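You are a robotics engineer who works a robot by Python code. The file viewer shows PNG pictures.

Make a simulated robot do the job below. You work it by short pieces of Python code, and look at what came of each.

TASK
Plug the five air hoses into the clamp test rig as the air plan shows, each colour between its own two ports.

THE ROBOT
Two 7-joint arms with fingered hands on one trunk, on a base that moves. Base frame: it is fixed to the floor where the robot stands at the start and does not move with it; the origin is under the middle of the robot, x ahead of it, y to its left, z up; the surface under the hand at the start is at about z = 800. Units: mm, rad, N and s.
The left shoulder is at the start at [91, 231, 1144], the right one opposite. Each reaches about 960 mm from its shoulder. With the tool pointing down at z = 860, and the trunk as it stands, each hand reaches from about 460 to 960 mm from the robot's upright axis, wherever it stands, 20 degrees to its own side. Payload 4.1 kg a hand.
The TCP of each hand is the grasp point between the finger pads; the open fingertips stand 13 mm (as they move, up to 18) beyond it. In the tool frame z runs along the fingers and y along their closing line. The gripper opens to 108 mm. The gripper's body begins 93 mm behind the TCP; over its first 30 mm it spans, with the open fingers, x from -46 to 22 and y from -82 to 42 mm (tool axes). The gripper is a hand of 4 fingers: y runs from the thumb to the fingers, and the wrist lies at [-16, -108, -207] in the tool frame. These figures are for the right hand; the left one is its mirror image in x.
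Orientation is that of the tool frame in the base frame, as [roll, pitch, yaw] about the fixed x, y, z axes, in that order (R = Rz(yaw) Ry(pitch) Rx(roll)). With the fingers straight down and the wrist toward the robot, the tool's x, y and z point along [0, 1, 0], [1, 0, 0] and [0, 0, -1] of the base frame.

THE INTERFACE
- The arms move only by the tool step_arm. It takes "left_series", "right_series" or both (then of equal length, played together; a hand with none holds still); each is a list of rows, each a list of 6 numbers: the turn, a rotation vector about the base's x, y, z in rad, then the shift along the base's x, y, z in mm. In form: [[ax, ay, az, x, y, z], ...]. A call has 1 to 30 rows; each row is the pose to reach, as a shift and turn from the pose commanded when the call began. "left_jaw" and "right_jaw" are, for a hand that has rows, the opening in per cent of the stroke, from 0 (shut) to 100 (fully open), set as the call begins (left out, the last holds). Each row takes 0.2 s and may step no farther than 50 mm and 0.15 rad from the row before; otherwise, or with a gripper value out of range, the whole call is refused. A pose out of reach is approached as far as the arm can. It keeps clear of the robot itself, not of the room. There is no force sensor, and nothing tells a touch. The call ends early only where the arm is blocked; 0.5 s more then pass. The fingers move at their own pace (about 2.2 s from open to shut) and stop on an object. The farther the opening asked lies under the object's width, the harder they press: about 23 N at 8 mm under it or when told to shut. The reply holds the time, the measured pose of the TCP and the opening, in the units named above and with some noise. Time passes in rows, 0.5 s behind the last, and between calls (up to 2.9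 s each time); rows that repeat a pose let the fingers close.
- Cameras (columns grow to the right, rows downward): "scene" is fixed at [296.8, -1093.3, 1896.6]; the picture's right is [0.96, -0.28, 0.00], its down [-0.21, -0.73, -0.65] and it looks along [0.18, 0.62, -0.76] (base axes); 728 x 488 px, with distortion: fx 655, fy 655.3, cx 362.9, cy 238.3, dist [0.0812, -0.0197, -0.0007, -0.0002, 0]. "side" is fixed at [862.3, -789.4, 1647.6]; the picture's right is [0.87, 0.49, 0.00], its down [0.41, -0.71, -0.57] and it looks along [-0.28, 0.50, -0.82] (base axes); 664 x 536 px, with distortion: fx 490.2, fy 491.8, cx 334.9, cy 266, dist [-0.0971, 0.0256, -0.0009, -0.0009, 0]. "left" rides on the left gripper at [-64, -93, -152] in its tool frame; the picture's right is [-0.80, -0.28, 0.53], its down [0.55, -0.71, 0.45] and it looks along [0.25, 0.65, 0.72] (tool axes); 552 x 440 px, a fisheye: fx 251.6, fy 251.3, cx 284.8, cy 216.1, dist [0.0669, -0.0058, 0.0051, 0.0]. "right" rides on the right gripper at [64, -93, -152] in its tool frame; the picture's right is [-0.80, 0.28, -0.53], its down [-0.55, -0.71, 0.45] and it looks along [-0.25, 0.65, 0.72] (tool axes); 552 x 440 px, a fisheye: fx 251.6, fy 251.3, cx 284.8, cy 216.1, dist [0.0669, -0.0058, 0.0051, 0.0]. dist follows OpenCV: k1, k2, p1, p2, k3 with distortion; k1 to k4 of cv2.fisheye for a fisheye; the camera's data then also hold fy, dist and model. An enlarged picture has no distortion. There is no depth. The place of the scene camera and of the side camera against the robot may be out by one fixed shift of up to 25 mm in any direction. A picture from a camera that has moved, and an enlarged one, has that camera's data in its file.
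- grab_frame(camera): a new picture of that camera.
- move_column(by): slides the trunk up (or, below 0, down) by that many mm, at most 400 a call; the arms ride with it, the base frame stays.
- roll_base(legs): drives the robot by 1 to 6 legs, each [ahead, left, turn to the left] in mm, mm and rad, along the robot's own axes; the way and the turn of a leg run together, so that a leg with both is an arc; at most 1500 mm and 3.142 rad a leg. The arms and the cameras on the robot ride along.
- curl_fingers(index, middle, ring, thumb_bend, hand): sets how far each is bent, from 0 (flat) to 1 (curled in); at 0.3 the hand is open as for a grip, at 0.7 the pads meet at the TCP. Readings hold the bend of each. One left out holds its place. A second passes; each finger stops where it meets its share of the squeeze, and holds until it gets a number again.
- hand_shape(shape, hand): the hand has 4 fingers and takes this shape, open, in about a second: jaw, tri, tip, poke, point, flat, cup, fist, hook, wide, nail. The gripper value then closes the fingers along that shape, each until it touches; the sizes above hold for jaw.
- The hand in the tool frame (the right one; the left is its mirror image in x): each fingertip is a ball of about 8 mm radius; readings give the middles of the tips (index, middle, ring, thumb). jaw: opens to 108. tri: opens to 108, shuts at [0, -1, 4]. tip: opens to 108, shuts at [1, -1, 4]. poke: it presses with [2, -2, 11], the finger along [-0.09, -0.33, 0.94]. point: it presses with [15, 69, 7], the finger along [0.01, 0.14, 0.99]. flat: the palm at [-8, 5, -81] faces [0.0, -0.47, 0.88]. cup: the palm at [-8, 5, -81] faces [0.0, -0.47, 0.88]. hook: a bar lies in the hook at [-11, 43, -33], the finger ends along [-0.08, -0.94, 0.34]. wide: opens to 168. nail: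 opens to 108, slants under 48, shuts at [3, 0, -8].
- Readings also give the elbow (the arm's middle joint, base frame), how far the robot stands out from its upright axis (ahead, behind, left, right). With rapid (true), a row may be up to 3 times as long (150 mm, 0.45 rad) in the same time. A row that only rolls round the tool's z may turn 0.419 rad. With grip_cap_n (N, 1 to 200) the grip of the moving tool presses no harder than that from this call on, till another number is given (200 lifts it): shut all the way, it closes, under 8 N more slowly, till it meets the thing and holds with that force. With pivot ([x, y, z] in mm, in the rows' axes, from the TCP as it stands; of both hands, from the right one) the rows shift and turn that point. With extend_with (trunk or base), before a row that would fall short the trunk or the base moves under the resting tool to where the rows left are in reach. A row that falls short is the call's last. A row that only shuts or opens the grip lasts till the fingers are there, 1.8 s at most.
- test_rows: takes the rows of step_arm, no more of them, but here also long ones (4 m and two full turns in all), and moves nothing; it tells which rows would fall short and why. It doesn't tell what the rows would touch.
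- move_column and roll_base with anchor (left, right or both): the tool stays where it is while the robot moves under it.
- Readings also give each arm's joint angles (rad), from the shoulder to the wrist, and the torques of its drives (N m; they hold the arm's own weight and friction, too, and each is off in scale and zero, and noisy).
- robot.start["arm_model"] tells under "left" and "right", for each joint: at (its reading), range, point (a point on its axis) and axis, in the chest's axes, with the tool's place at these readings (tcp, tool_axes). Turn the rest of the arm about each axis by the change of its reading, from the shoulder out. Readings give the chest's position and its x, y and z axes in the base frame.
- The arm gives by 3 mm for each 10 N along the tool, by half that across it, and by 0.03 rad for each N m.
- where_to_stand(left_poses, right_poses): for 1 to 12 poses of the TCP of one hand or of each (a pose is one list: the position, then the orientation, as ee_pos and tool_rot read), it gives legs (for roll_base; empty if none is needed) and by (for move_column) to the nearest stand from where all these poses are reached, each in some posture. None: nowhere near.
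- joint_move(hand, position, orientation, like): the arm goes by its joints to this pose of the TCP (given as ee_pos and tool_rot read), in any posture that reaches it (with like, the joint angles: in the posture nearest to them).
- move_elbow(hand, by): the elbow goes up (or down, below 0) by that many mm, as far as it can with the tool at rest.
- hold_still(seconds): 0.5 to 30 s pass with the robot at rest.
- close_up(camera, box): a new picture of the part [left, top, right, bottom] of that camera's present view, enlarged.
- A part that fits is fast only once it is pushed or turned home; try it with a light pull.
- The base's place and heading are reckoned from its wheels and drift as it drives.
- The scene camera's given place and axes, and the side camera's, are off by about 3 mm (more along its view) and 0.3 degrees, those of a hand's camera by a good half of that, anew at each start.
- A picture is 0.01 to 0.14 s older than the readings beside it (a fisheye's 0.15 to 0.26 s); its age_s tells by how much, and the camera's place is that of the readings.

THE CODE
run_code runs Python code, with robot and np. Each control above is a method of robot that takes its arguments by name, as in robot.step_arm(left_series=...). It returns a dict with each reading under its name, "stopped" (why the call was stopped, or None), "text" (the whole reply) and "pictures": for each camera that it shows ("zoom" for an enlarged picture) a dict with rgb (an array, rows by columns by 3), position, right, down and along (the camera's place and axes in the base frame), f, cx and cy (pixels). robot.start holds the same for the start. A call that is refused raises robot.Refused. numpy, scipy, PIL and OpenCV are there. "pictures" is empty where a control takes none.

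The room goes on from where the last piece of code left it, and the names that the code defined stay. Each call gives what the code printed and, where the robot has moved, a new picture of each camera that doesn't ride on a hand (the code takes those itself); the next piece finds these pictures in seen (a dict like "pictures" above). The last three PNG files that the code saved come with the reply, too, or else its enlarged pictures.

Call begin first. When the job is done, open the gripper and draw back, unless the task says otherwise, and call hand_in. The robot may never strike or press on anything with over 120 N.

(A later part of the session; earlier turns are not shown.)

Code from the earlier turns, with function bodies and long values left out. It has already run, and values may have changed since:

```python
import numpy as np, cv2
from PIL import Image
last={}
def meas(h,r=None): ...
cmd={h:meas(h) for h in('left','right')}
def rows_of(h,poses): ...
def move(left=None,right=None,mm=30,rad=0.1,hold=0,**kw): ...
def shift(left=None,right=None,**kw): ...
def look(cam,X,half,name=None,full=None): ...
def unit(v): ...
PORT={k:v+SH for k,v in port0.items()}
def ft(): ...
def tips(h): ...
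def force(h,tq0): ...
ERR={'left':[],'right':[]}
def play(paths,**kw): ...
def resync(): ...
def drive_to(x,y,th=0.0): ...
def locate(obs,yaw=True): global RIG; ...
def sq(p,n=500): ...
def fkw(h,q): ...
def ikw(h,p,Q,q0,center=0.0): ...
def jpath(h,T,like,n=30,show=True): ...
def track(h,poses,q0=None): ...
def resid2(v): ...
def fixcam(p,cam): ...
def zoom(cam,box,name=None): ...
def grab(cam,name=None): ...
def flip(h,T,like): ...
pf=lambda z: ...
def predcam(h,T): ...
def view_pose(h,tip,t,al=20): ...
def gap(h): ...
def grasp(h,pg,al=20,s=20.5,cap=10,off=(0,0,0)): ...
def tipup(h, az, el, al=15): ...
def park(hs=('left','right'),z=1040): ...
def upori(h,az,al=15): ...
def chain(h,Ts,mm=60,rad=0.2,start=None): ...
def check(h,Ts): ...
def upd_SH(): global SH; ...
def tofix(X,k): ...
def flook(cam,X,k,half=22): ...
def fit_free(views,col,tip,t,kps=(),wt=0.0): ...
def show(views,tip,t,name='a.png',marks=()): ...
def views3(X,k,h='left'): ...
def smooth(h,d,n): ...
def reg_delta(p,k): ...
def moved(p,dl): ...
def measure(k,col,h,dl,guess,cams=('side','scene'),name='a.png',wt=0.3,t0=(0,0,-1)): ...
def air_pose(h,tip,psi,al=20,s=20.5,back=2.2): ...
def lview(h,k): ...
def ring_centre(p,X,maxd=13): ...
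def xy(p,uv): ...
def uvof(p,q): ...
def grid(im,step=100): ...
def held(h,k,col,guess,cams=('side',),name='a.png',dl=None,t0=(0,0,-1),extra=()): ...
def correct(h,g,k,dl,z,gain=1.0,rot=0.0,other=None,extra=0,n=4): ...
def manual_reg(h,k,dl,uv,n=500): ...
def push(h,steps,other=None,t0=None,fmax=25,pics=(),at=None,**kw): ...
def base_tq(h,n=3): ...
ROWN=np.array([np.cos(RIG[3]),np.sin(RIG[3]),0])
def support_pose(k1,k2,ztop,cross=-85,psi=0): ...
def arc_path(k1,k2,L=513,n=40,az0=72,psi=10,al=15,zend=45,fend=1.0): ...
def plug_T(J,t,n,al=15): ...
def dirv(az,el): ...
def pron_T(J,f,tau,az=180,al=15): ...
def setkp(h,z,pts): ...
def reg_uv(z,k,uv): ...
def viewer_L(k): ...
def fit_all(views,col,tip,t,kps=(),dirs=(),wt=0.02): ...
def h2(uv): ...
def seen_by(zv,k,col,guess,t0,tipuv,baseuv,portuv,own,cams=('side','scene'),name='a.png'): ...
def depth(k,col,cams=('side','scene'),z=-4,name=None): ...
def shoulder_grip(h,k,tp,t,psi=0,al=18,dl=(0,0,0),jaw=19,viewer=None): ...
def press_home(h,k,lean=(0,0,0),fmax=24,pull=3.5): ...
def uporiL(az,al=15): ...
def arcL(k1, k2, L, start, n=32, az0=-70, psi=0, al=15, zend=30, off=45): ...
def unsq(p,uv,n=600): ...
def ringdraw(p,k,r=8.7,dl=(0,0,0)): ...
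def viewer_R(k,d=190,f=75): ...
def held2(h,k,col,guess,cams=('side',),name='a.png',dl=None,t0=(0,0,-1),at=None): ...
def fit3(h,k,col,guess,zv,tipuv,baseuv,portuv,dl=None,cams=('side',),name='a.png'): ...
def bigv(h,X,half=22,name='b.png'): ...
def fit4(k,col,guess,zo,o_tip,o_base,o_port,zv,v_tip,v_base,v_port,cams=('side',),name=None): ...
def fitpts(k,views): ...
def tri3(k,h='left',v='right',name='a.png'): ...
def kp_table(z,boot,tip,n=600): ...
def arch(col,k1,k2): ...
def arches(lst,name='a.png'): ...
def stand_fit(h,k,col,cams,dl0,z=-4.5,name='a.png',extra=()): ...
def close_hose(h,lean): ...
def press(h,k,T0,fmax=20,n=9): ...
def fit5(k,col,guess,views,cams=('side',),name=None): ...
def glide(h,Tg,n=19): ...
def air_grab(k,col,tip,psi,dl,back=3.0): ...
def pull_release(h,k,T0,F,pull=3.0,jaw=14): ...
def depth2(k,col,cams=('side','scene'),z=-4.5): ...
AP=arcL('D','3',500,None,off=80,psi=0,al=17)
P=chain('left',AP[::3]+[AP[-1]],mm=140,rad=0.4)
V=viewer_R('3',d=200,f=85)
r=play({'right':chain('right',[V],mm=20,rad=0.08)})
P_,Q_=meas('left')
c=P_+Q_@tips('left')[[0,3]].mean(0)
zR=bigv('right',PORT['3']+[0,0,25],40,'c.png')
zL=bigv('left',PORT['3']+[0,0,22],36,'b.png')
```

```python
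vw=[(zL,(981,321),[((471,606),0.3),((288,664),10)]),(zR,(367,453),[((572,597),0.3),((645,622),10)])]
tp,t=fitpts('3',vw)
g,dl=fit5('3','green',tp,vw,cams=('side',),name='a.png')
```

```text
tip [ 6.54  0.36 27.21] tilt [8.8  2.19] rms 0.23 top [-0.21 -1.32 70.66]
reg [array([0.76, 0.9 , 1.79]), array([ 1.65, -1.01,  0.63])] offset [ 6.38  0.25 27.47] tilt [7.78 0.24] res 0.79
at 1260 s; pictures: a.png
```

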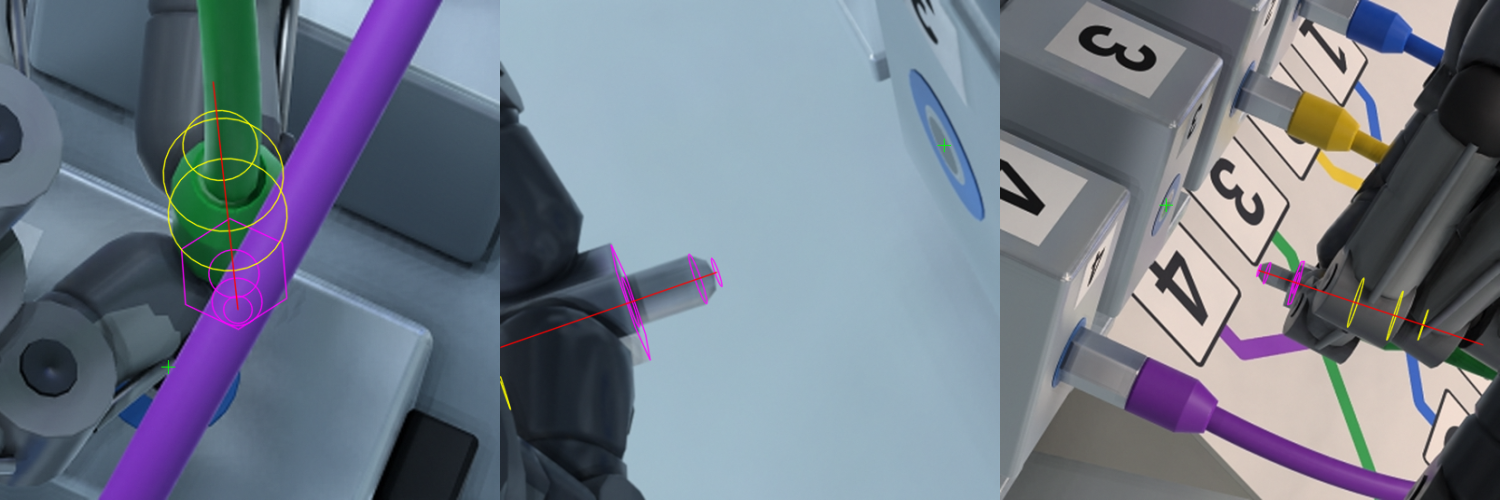

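```python
gg=(g[0],unit((g[1]+t)/2))
tipn=correct('left',gg,'3',dl,12,rot=0.9)
print(gap('left'),last['left_joint angles'])
zR=bigv('right',PORT['3']+[0,0,12],26,'c.png')
zL=bigv('left',PORT['3']+[0,0,12],26,'b.png')
```

```text
20.7 [1.489, 0.07, -1.995, 0.976, -0.216, -0.541, 1.038]
at 1261 s; pictures: scene, side, c.png, b.png
```

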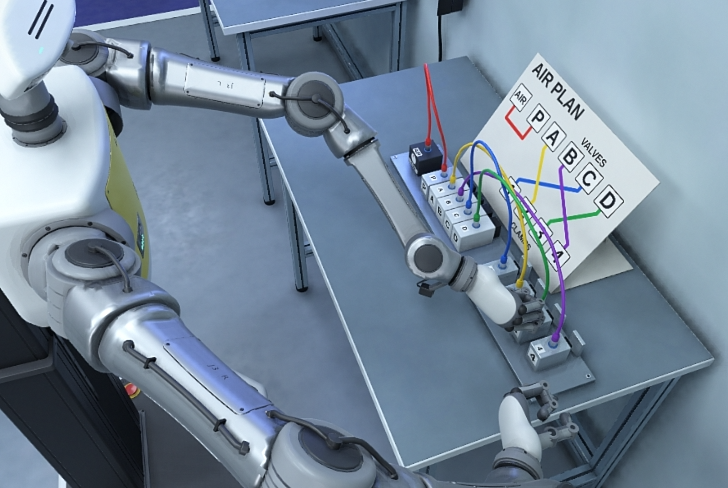

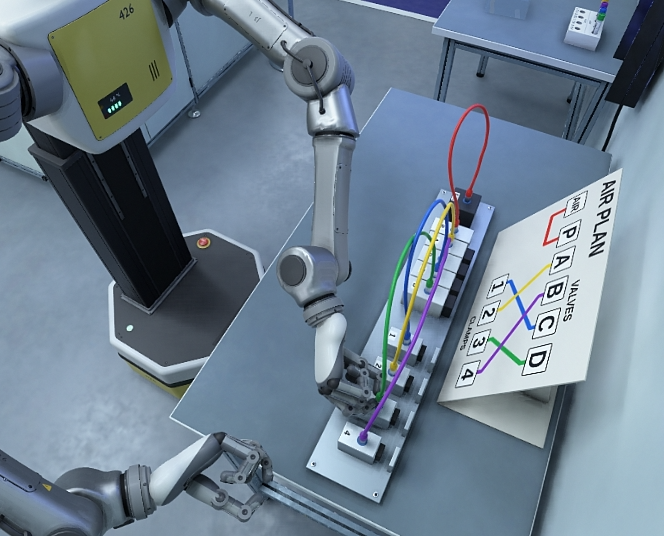

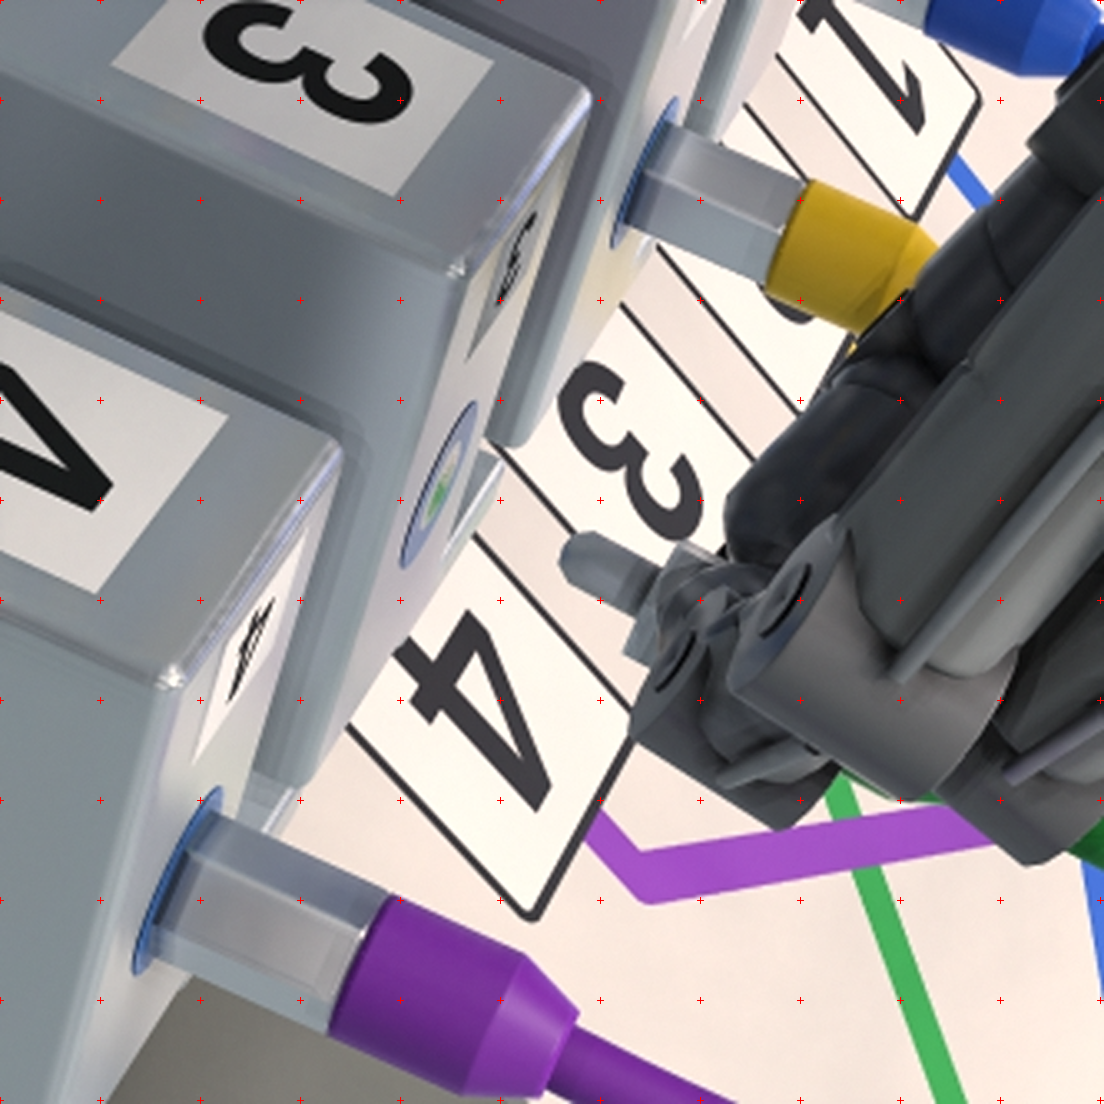

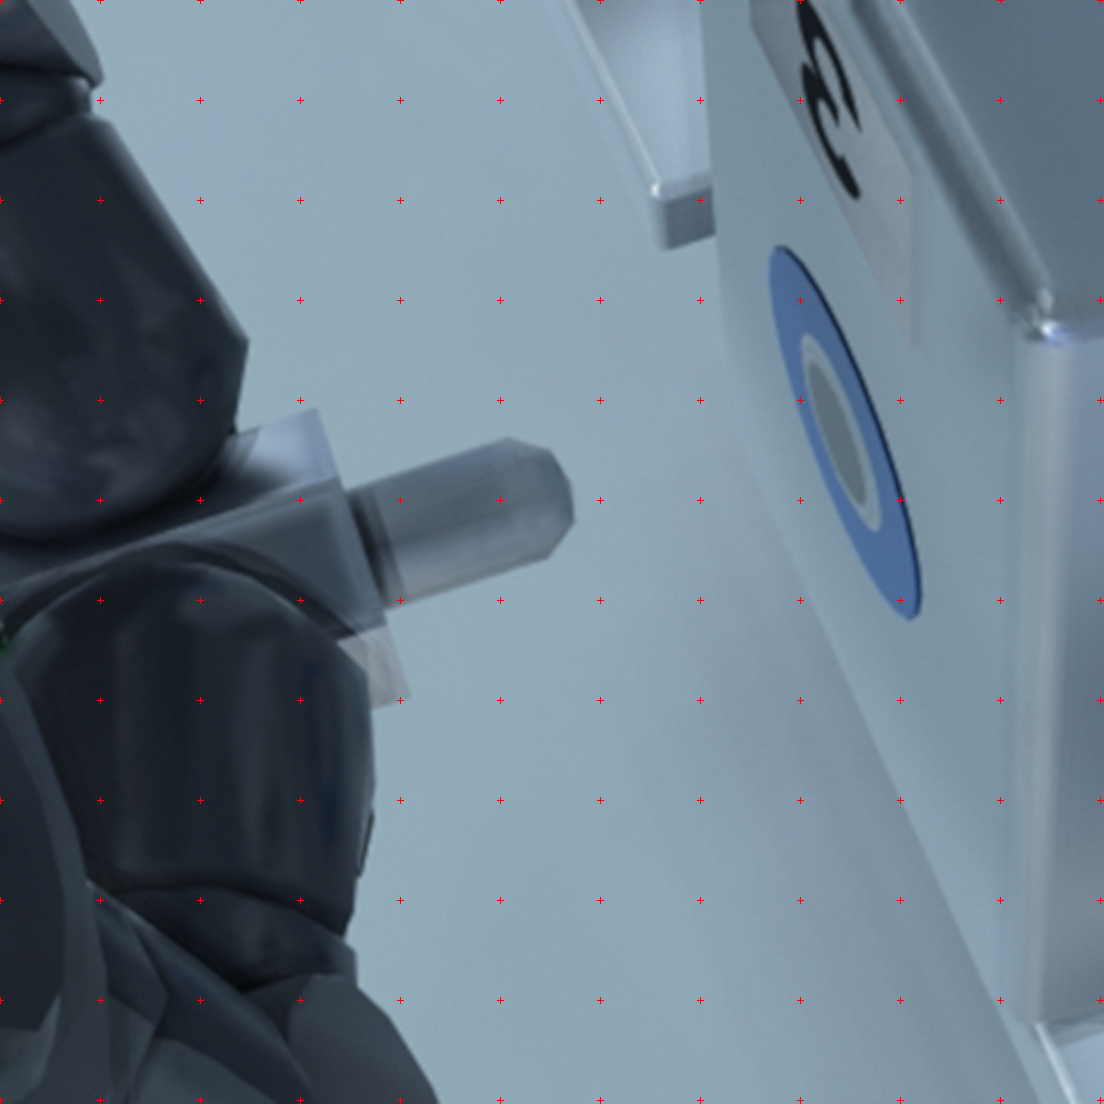

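```python
vw=[(zL,(841,433),[((568,486),0.3),((366,549),10)]),(zR,(438,485),[((562,552),0.3),((650,594),10)])]
tp,t=fitpts('3',vw)
g,dl=fit5('3','green',tp,vw,cams=('side',),name=None)
gg=((g[0]+tp)/2,unit((g[1]+t)/2))
tipn=correct('left',gg,'3',dl,4.5,rot=0.0)
zR=bigv('right',PORT['3']+[0,0,8],22,'c.png')
zL=bigv('left',PORT['3']+[0,0,8],22,'b.png')
```

```text
tip [-0.09 -1.57 12.12] tilt [0.24 1.53] rms 0.26 top [-0.27 -2.75 56.1 ]
reg [array([0.58, 0.21, 2.4 ]), array([ 1.7 , -1.04,  0.57])] offset [ 0.   -1.64 12.12] tilt [0.38 0.59] res 0.99
at 1263 s; pictures: scene, side, c.png, b.png
```

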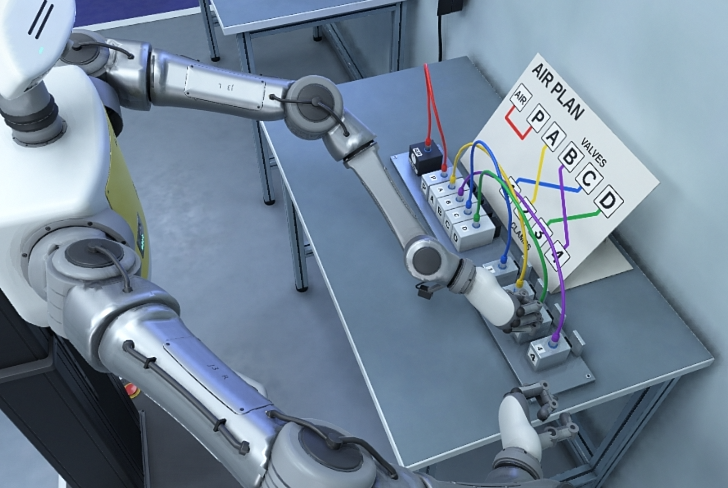

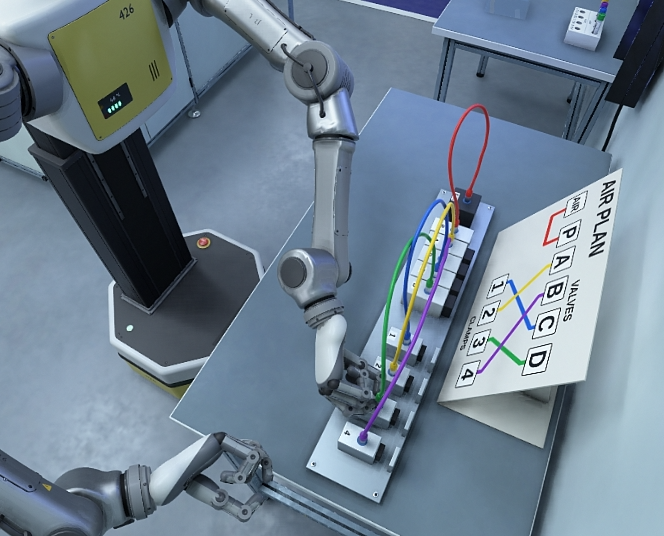

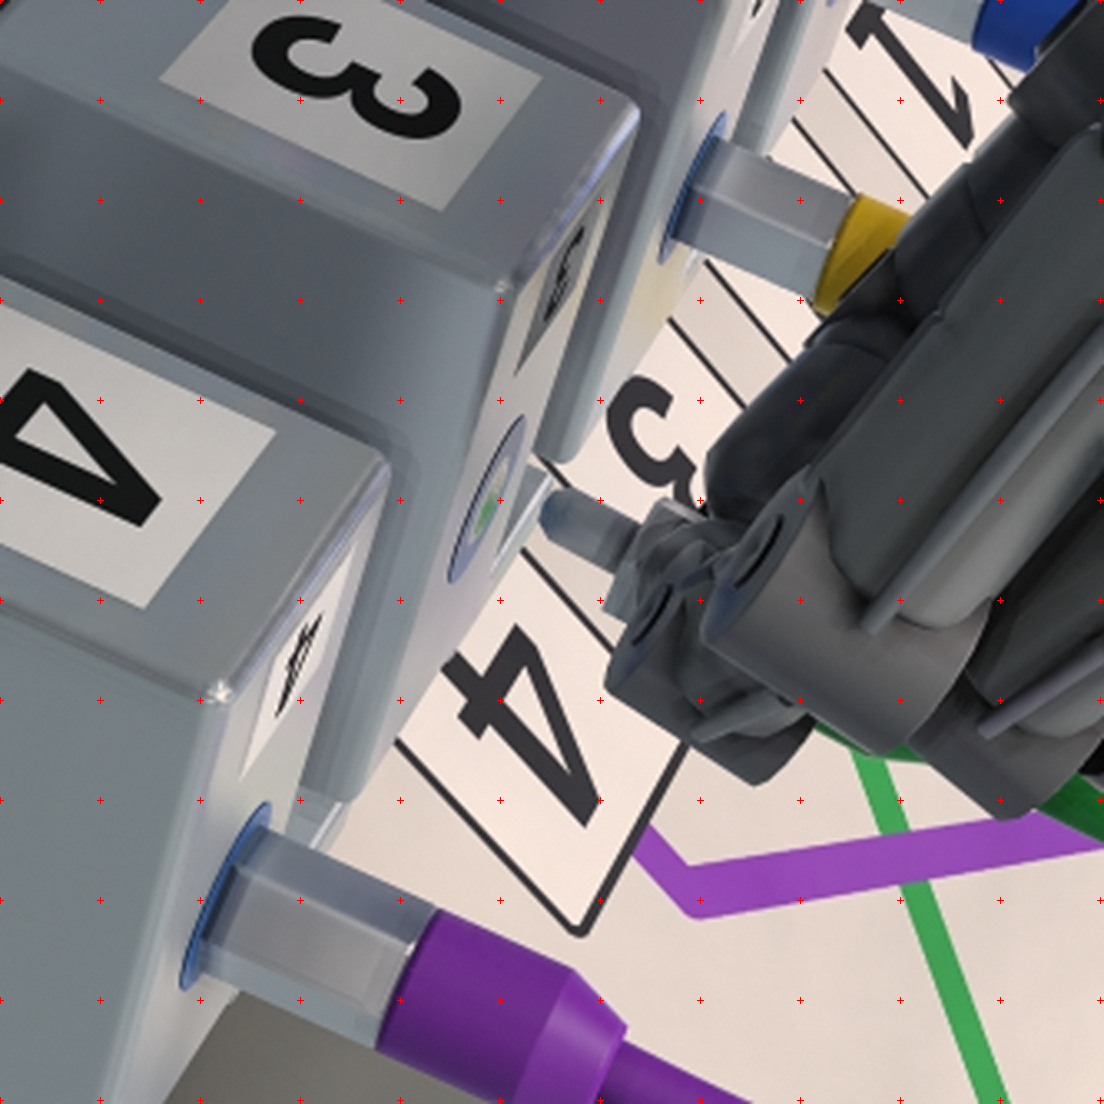

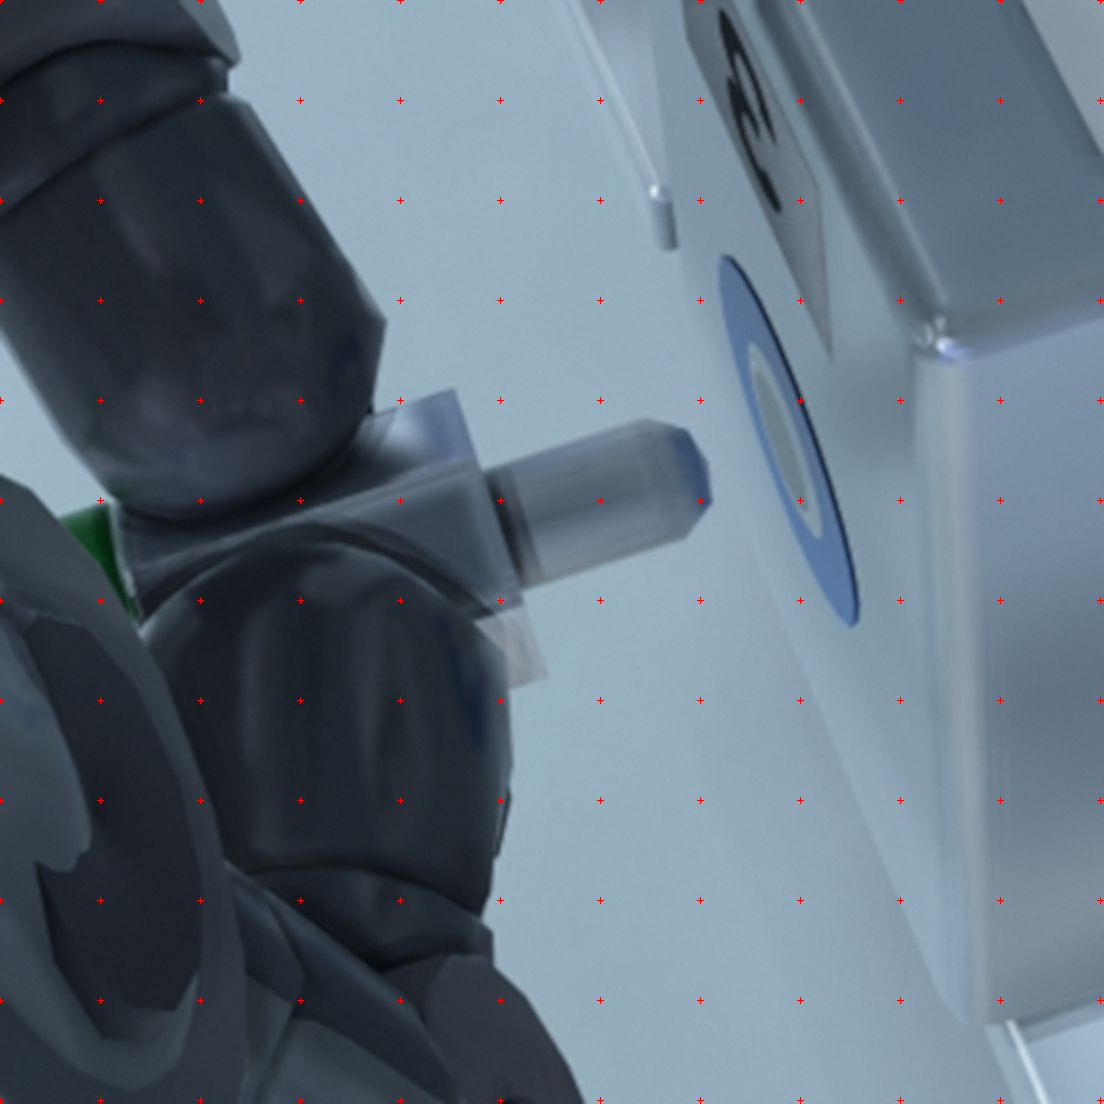

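```python
vw=[(zL,(785,441),[((704,466),0.3),((503,529),10)]),(zR,(487,499),[((542,509),0.3),((629,551),10)])]
tp,t=fitpts('3',vw)
g,dl=fit5('3','green',tp,vw,cams=('side',),name=None)
print(meas('left')[0]-cmd['left'][0], [e.round(1) for e in ERR['left'][-3:]])
```

```text
tip [-1.18  0.6   3.93] tilt [0.08 1.73] rms 0.3 top [-1.24 -0.72 47.91]
reg [array([0.83, 0.75, 3.17]), array([ 1.85, -1.15,  0.56])] offset [-1.15  0.49  3.93] tilt [-0.03 -0.07] res 0.97
[-0.67  0.4  -0.33] [array([ 2.2, -0.9, -0.1]), array([0.8, 0.1, 1.3]), array([-0.7,  0.4, -0.3])]
at 1263 s; pictures: 2511_zoom.png
```

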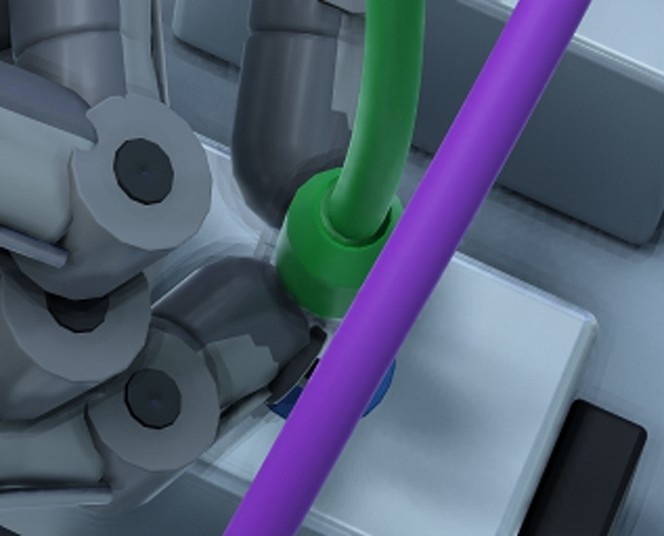

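```python
gg=((g[0]+tp)/2,unit((g[1]+t)/2))
correct('left',gg,'3',dl,3,gain=0.7,n=2)
T0=base_tq('left',4)
ims=push('left',[2.5,2,2,1.5,1.5,1.5,1.5],t0=T0,fmax=7,pics=(0,2,6),at=PORT['3']+[0,0,8])
zR=bigv('right',PORT['3']+[0,0,8],22,'c.png')
zL=bigv('left',PORT['3']+[0,0,8],22,'b.png')
```

```text
2.5 F [ 1.1 -1.1 -0.4] lag [ 0.7 -1.1  0.9] tips [-3.2, 9.7, -7.3] [-2.6, -11.0, -8.8]
4.5 F [ 2.  -2.  -0.4] lag [ 0.6 -0.3  0.7] tips [-3.2, 9.7, -7.3] [-2.6, -11.0, -8.8]
6.5 F [-1.7  0.8  3.9] lag [ 1.2 -1.3  0.8] tips [-3.2, 9.7, -7.3] [-2.6, -11.0, -8.8]
8.0 F [ 1.4 -1.2  4.4] lag [ 1.7 -1.1  0.9] tips [-4.0, 8.4, -7.7] [-2.6, -11.0, -8.8]
9.5 F [ 1.2 -1.1  5.5] lag [ 1.7 -0.4  3.1] tips [-4.0, 8.4, -7.7] [-1.7, -9.2, -9.2]
11.0 F [ 0.3 -1.6  7.8] lag [0.  0.2 2.9] tips [-4.0, 8.4, -7.7] [-1.7, -9.2, -9.2]
at 1268 s; pictures: scene, side, c.png, b.png
```

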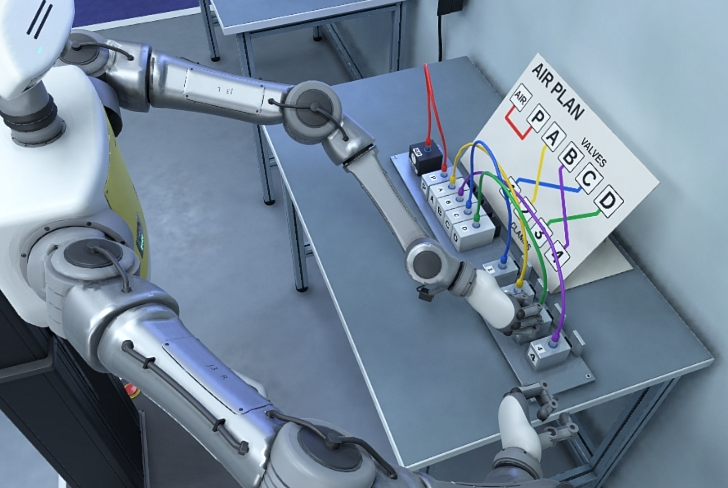

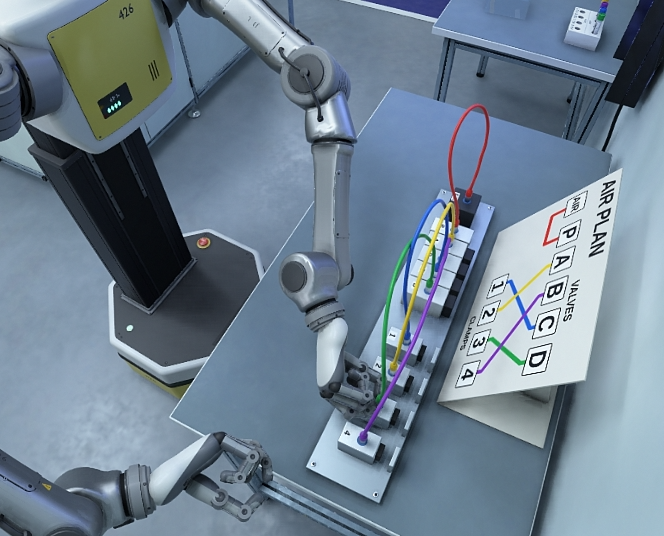

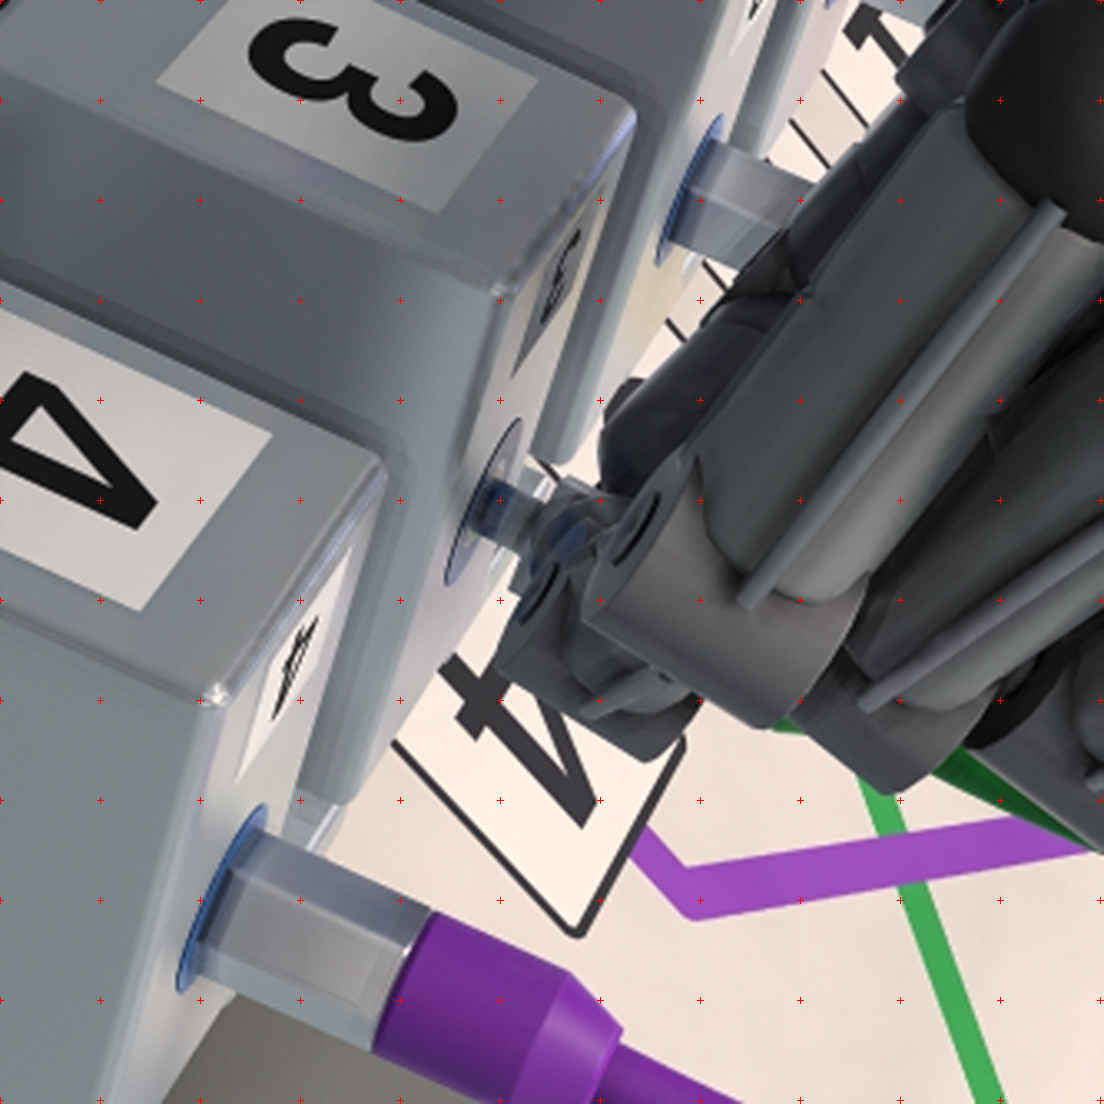

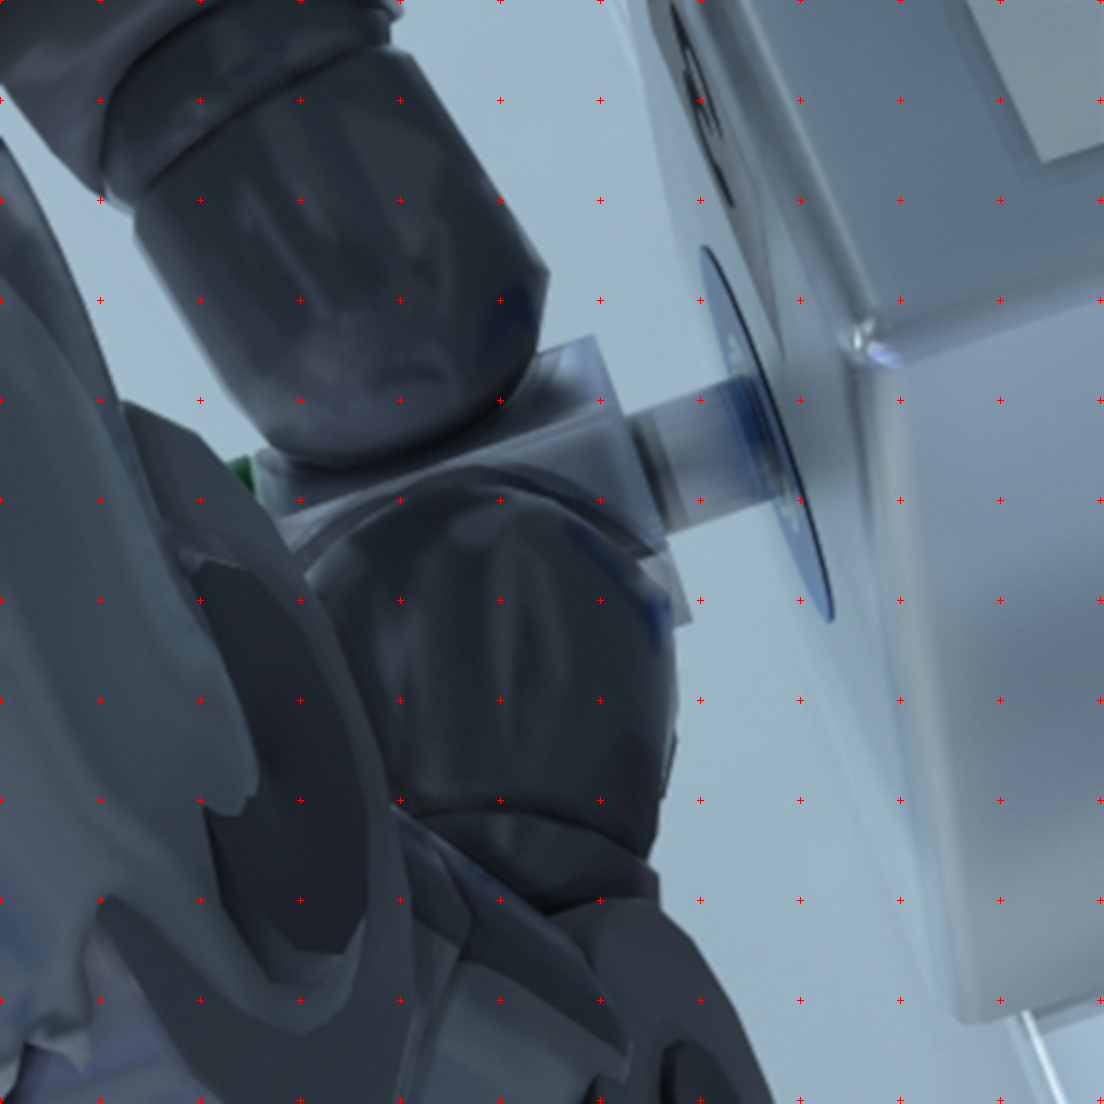

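```python
push('left',[1.0],t0=T0,fmax=30)
F=force('left',T0)
shift(left=[0,0,3.2],mm=2,hold=1); print(force('left',T0).round(1),gap('left'))
shift(left=[0,0,0],left_jaw=16,hold=4); print(gap('left'),tips('left'))
zR=bigv('right',PORT['3']+[0,0,18],30,'c.png')
zL=bigv('left',PORT['3']+[0,0,18],30,'b.png')
```

```text
1.0 F [-0.1 -0.5  8.6] lag [0.9 0.6 3.6] tips [-4.0, 8.4, -7.7] [-1.7, -9.2, -9.2]
[ 3.1 -3.5  2.3] 17.6
33.8 [[ -1.7  16.9  -7.8]
 [  8.9  -4.1 -52.2]
 [ 27.2  -6.8 -60. ]
 [ -1.5 -16.9  -7.5]]
at 1272 s; pictures: scene, side, c.png, b.png
```

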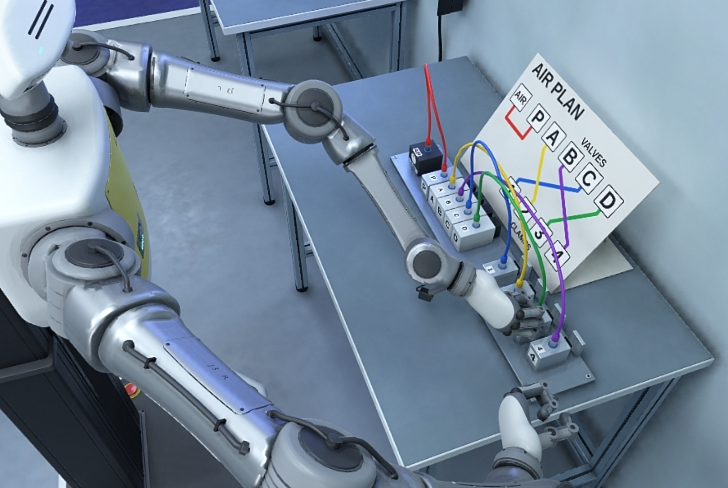

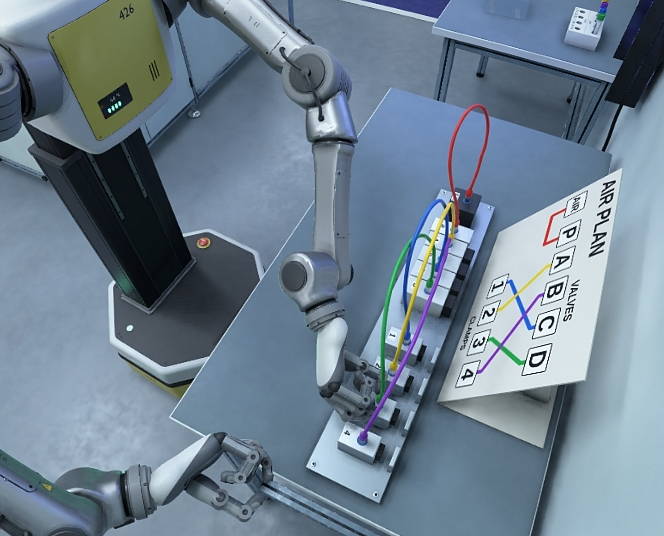

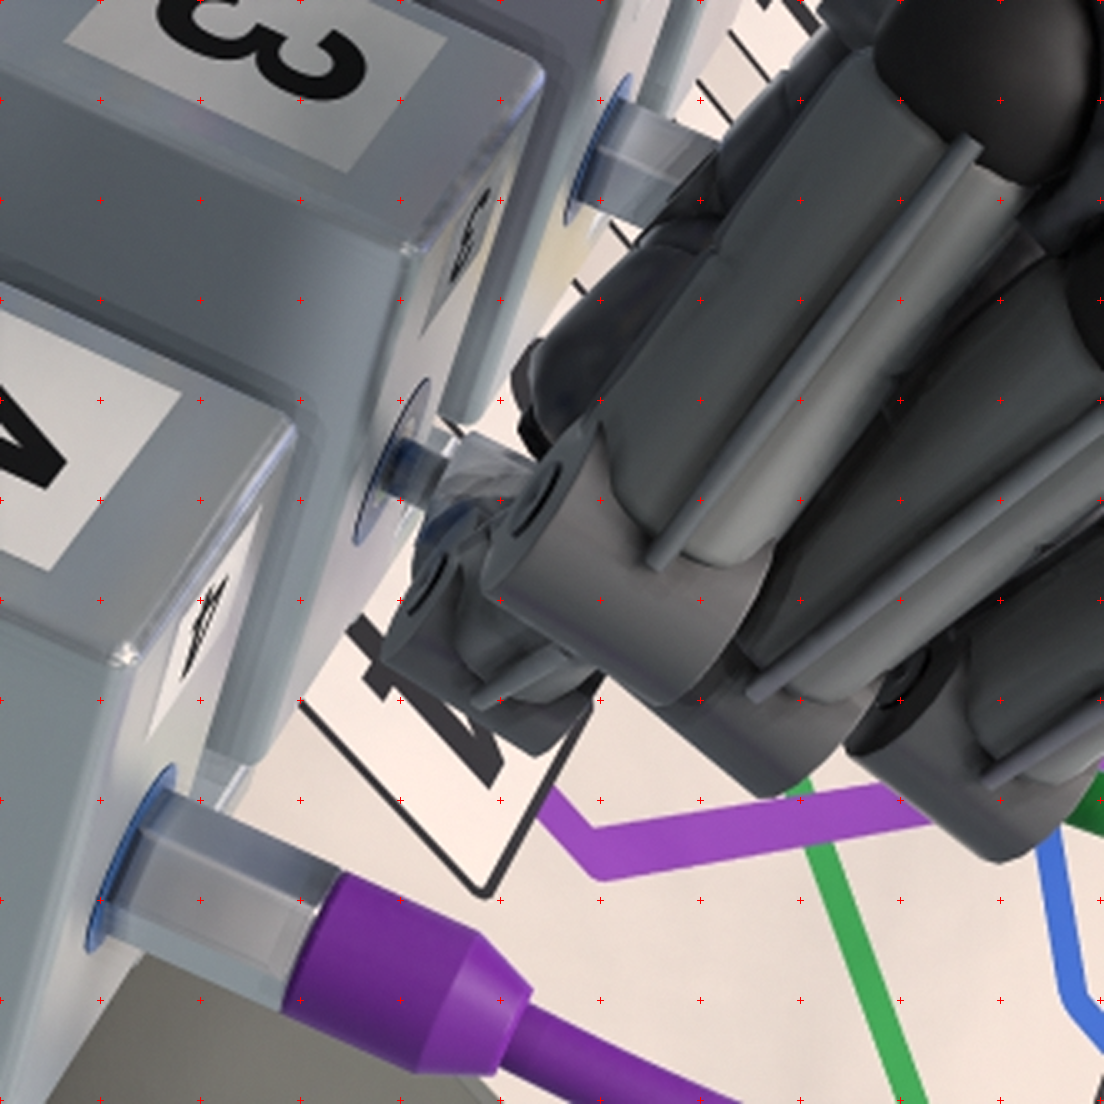

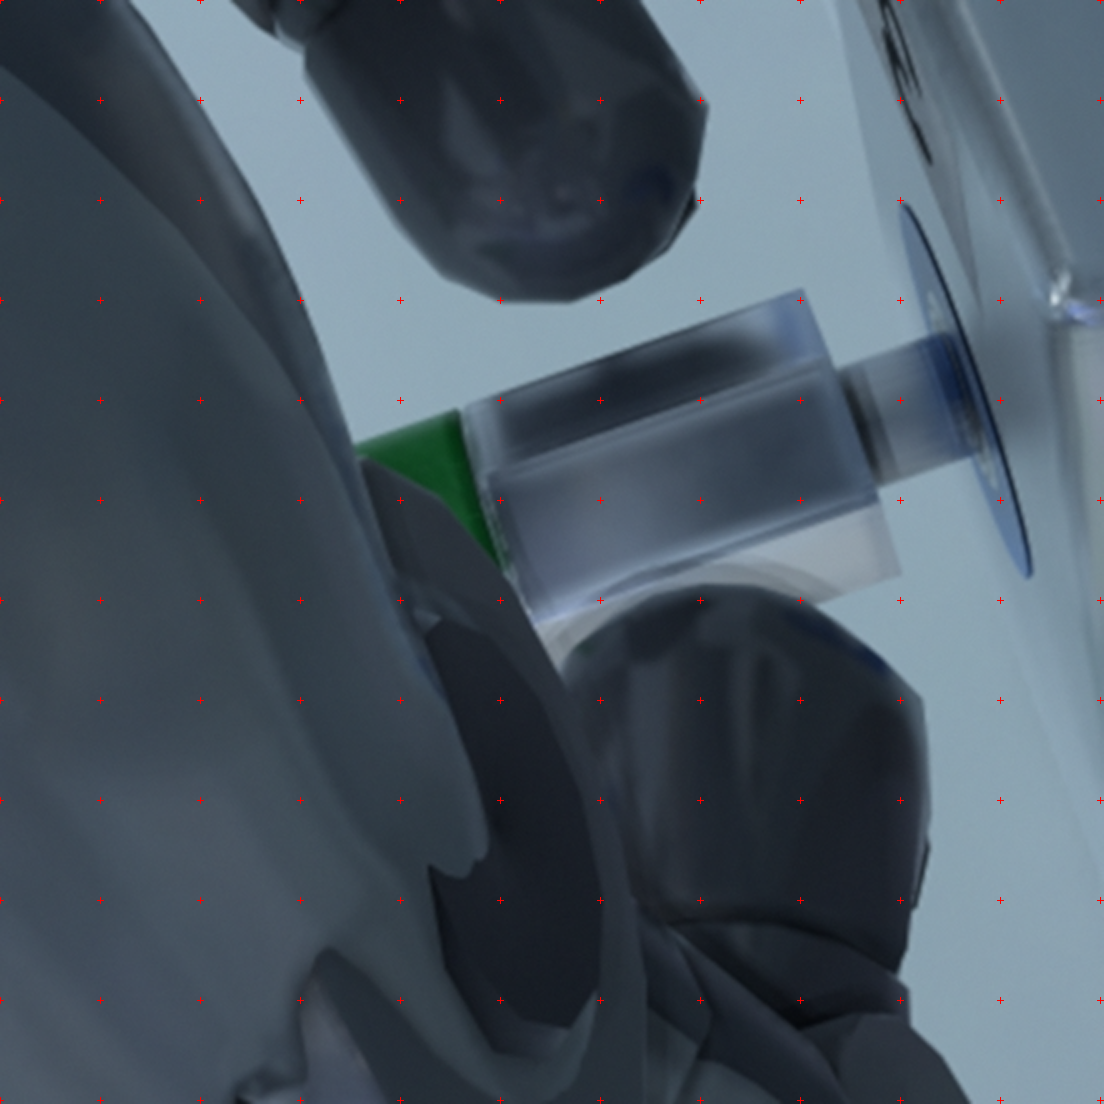

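```python
dl3=np.array([0.9,0.6,2.2])
top=PORT['3']+[0,0,39.5]
P_,Q_=meas('left'); print('pinch',P_+dl3+Q_@tips('left')[[0,3]].mean(0)-PORT['3'])
p1,Q1,n=air_pose('left',top-dl3,0,al=18,s=7.5,back=4.0)
p2,Q2,n=air_pose('left',top-dl3,0,al=18,s=6.5,back=-2.0)
play({'left':chain('left',[(p1,Q1),(p2,Q2)],mm=5,rad=0.03)+[(p2,Q2)]})
P_,Q_=meas('left'); print('pinch',P_+dl3+Q_@tips('left')[[0,3]].mean(0)-PORT['3'],n)
zR=bigv('right',PORT['3']+[0,0,22],32,'c.png')
zL=bigv('left',PORT['3']+[0,0,22],32,'b.png')
```

```text
pinch [-5.01  1.4  15.13]
pinch [ 2.75 -1.95 46.15] [1.   0.07 0.  ]
at 1275 s; pictures: scene, side, c.png, b.png
```

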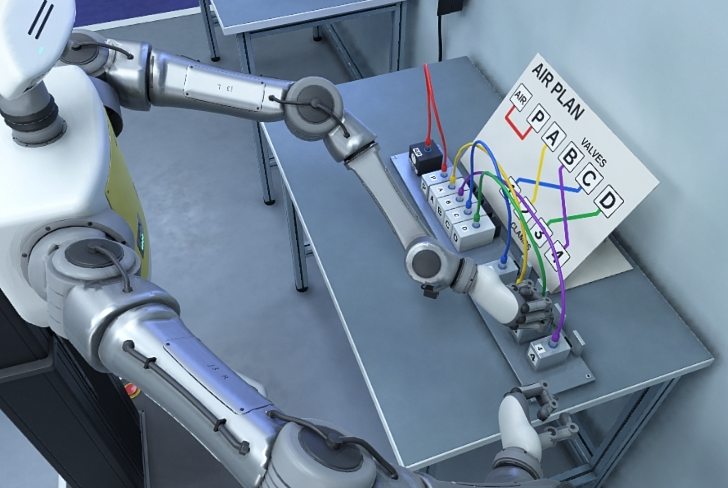

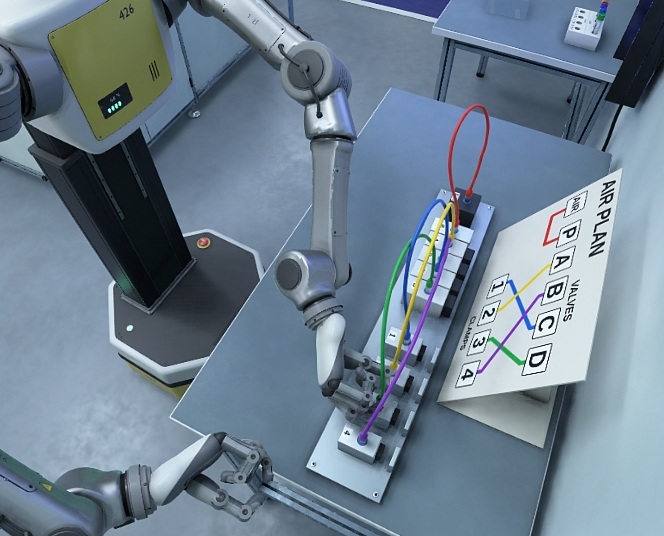

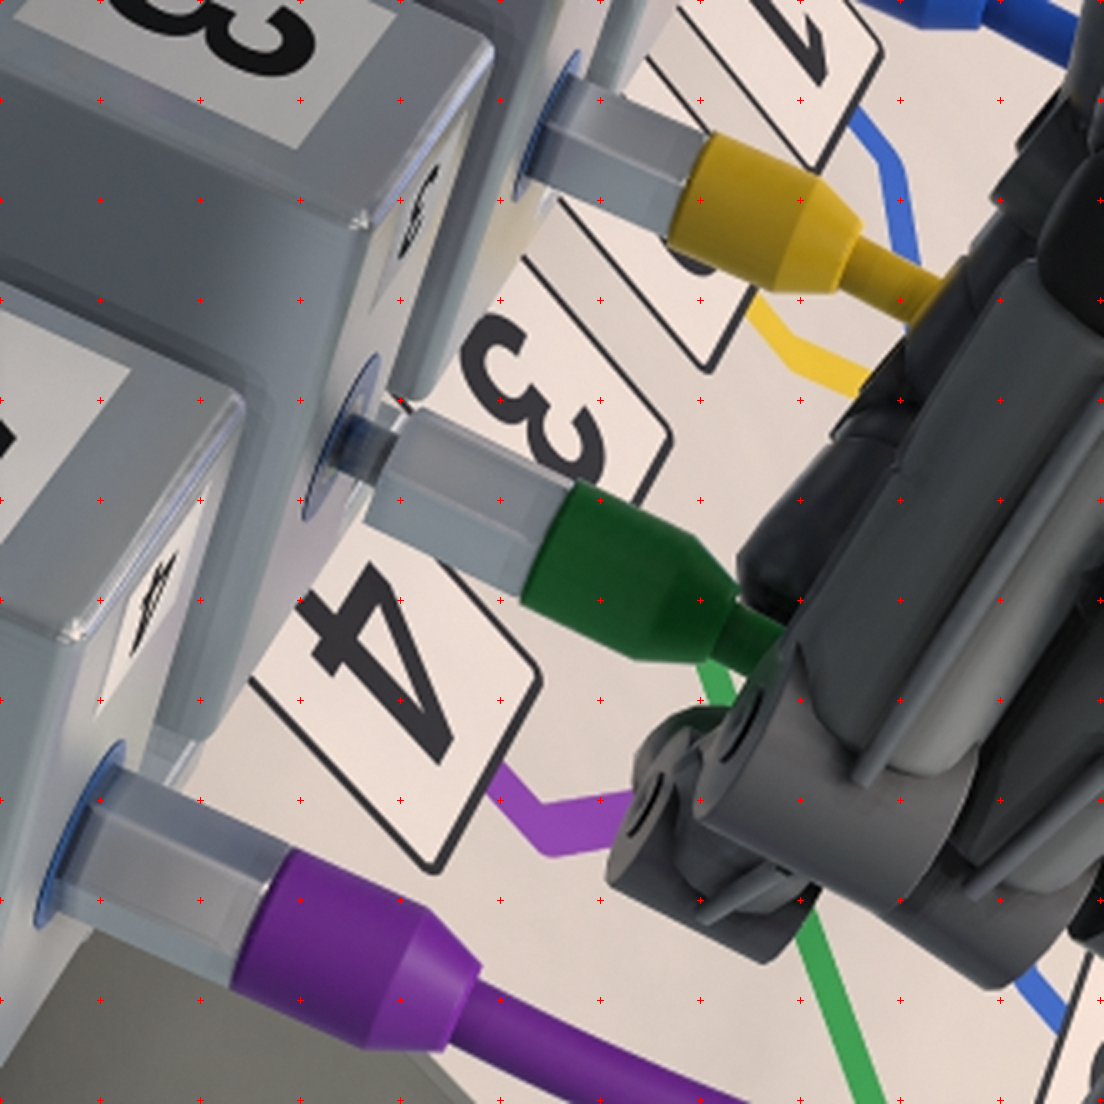

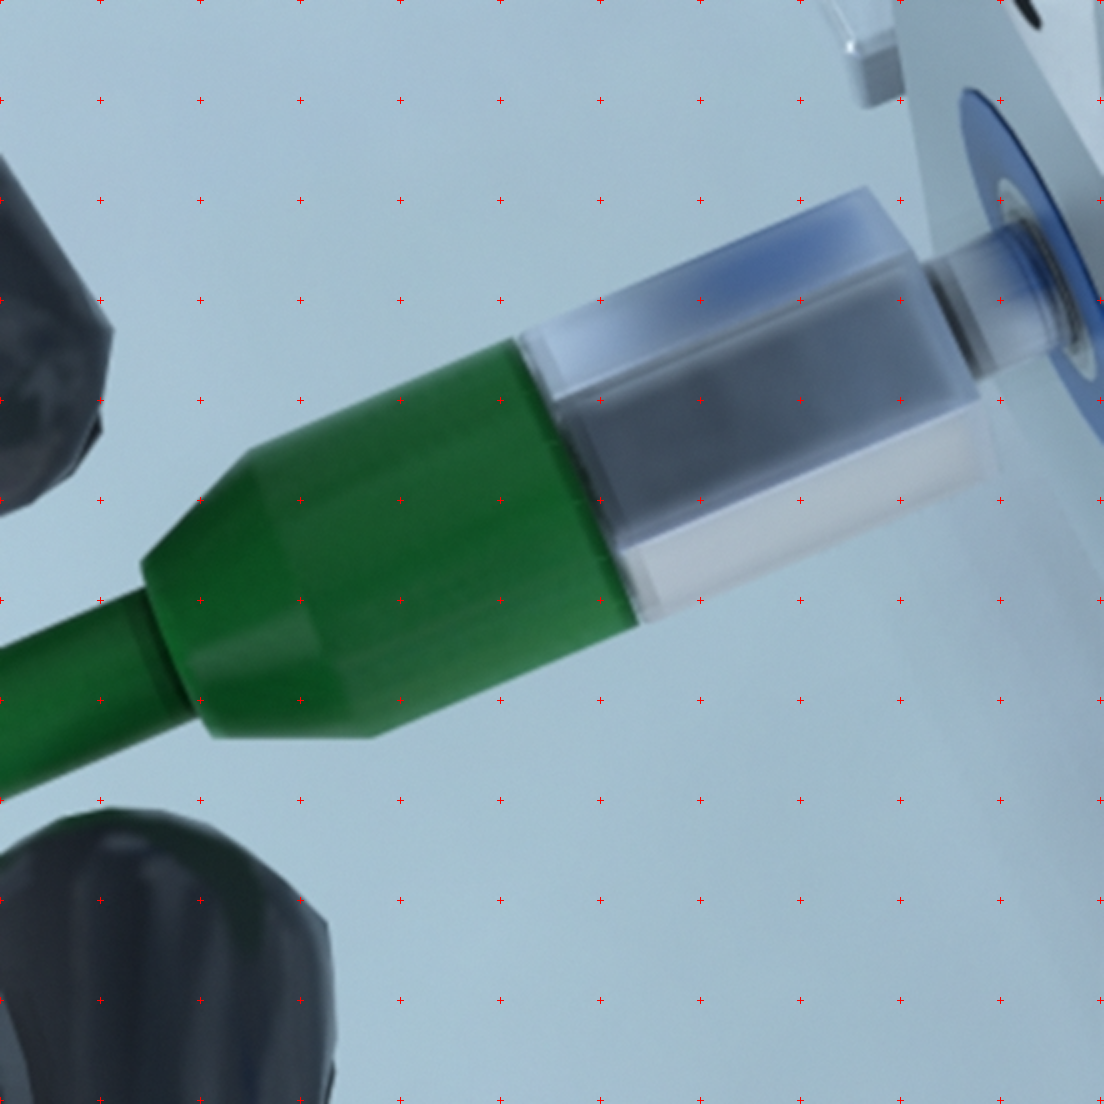

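```python
vw=[(zL,(1047,280),[((576,481),26),((177,651),44)]),(zR,(342,437),[((551,541),26),((723,630),44)])]
tp,t=fitpts('3',vw)
dlx=reg_uv(zL,'3',(1047,280)); print(dlx)
P_,Q_=meas('left'); pin=P_+dlx+Q_@tips('left')[[0,3]].mean(0); print('pinch',pin-PORT['3'],'lag',P_-cmd['left'][0],tips('left')[[0,3]])
```

```text
tip [-0.49  0.16 -4.34] tilt [-2.81  0.3 ] rms 0.1 top [ 1.67 -0.07 39.61]
[1.01 1.33 2.01]
pinch [ 2.86 -1.22 45.96] lag [ 0.32 -1.49  0.06] [[ -1.7  16.9  -7.8]
 [ -1.5 -16.9  -7.5]]
at 1275 s; pictures: none, as the robot has not moved
```

```python
shift(left=[1.2,0.7,-0.5],hold=1)
P_,Q_=meas('left'); pin=P_+dlx+Q_@tips('left')[[0,3]].mean(0); print('pinch',pin-PORT['3'])
T0=close_hose('left',(-1.6,0,0))
print(tips('left')[[0,3]])
zR=bigv('right',PORT['3']+[0,0,22],32,'c.png')
zL=bigv('left',PORT['3']+[0,0,25],36,'b.png')
```

```text
pinch [ 4.36  0.98 44.96]
closed 17.4 [-2.3  1.6  0.1]
[[-3.5  8.2 -6. ]
 [-1.8 -9.2 -7.8]]
at 1280 s; pictures: scene, side, c.png, b.png
```

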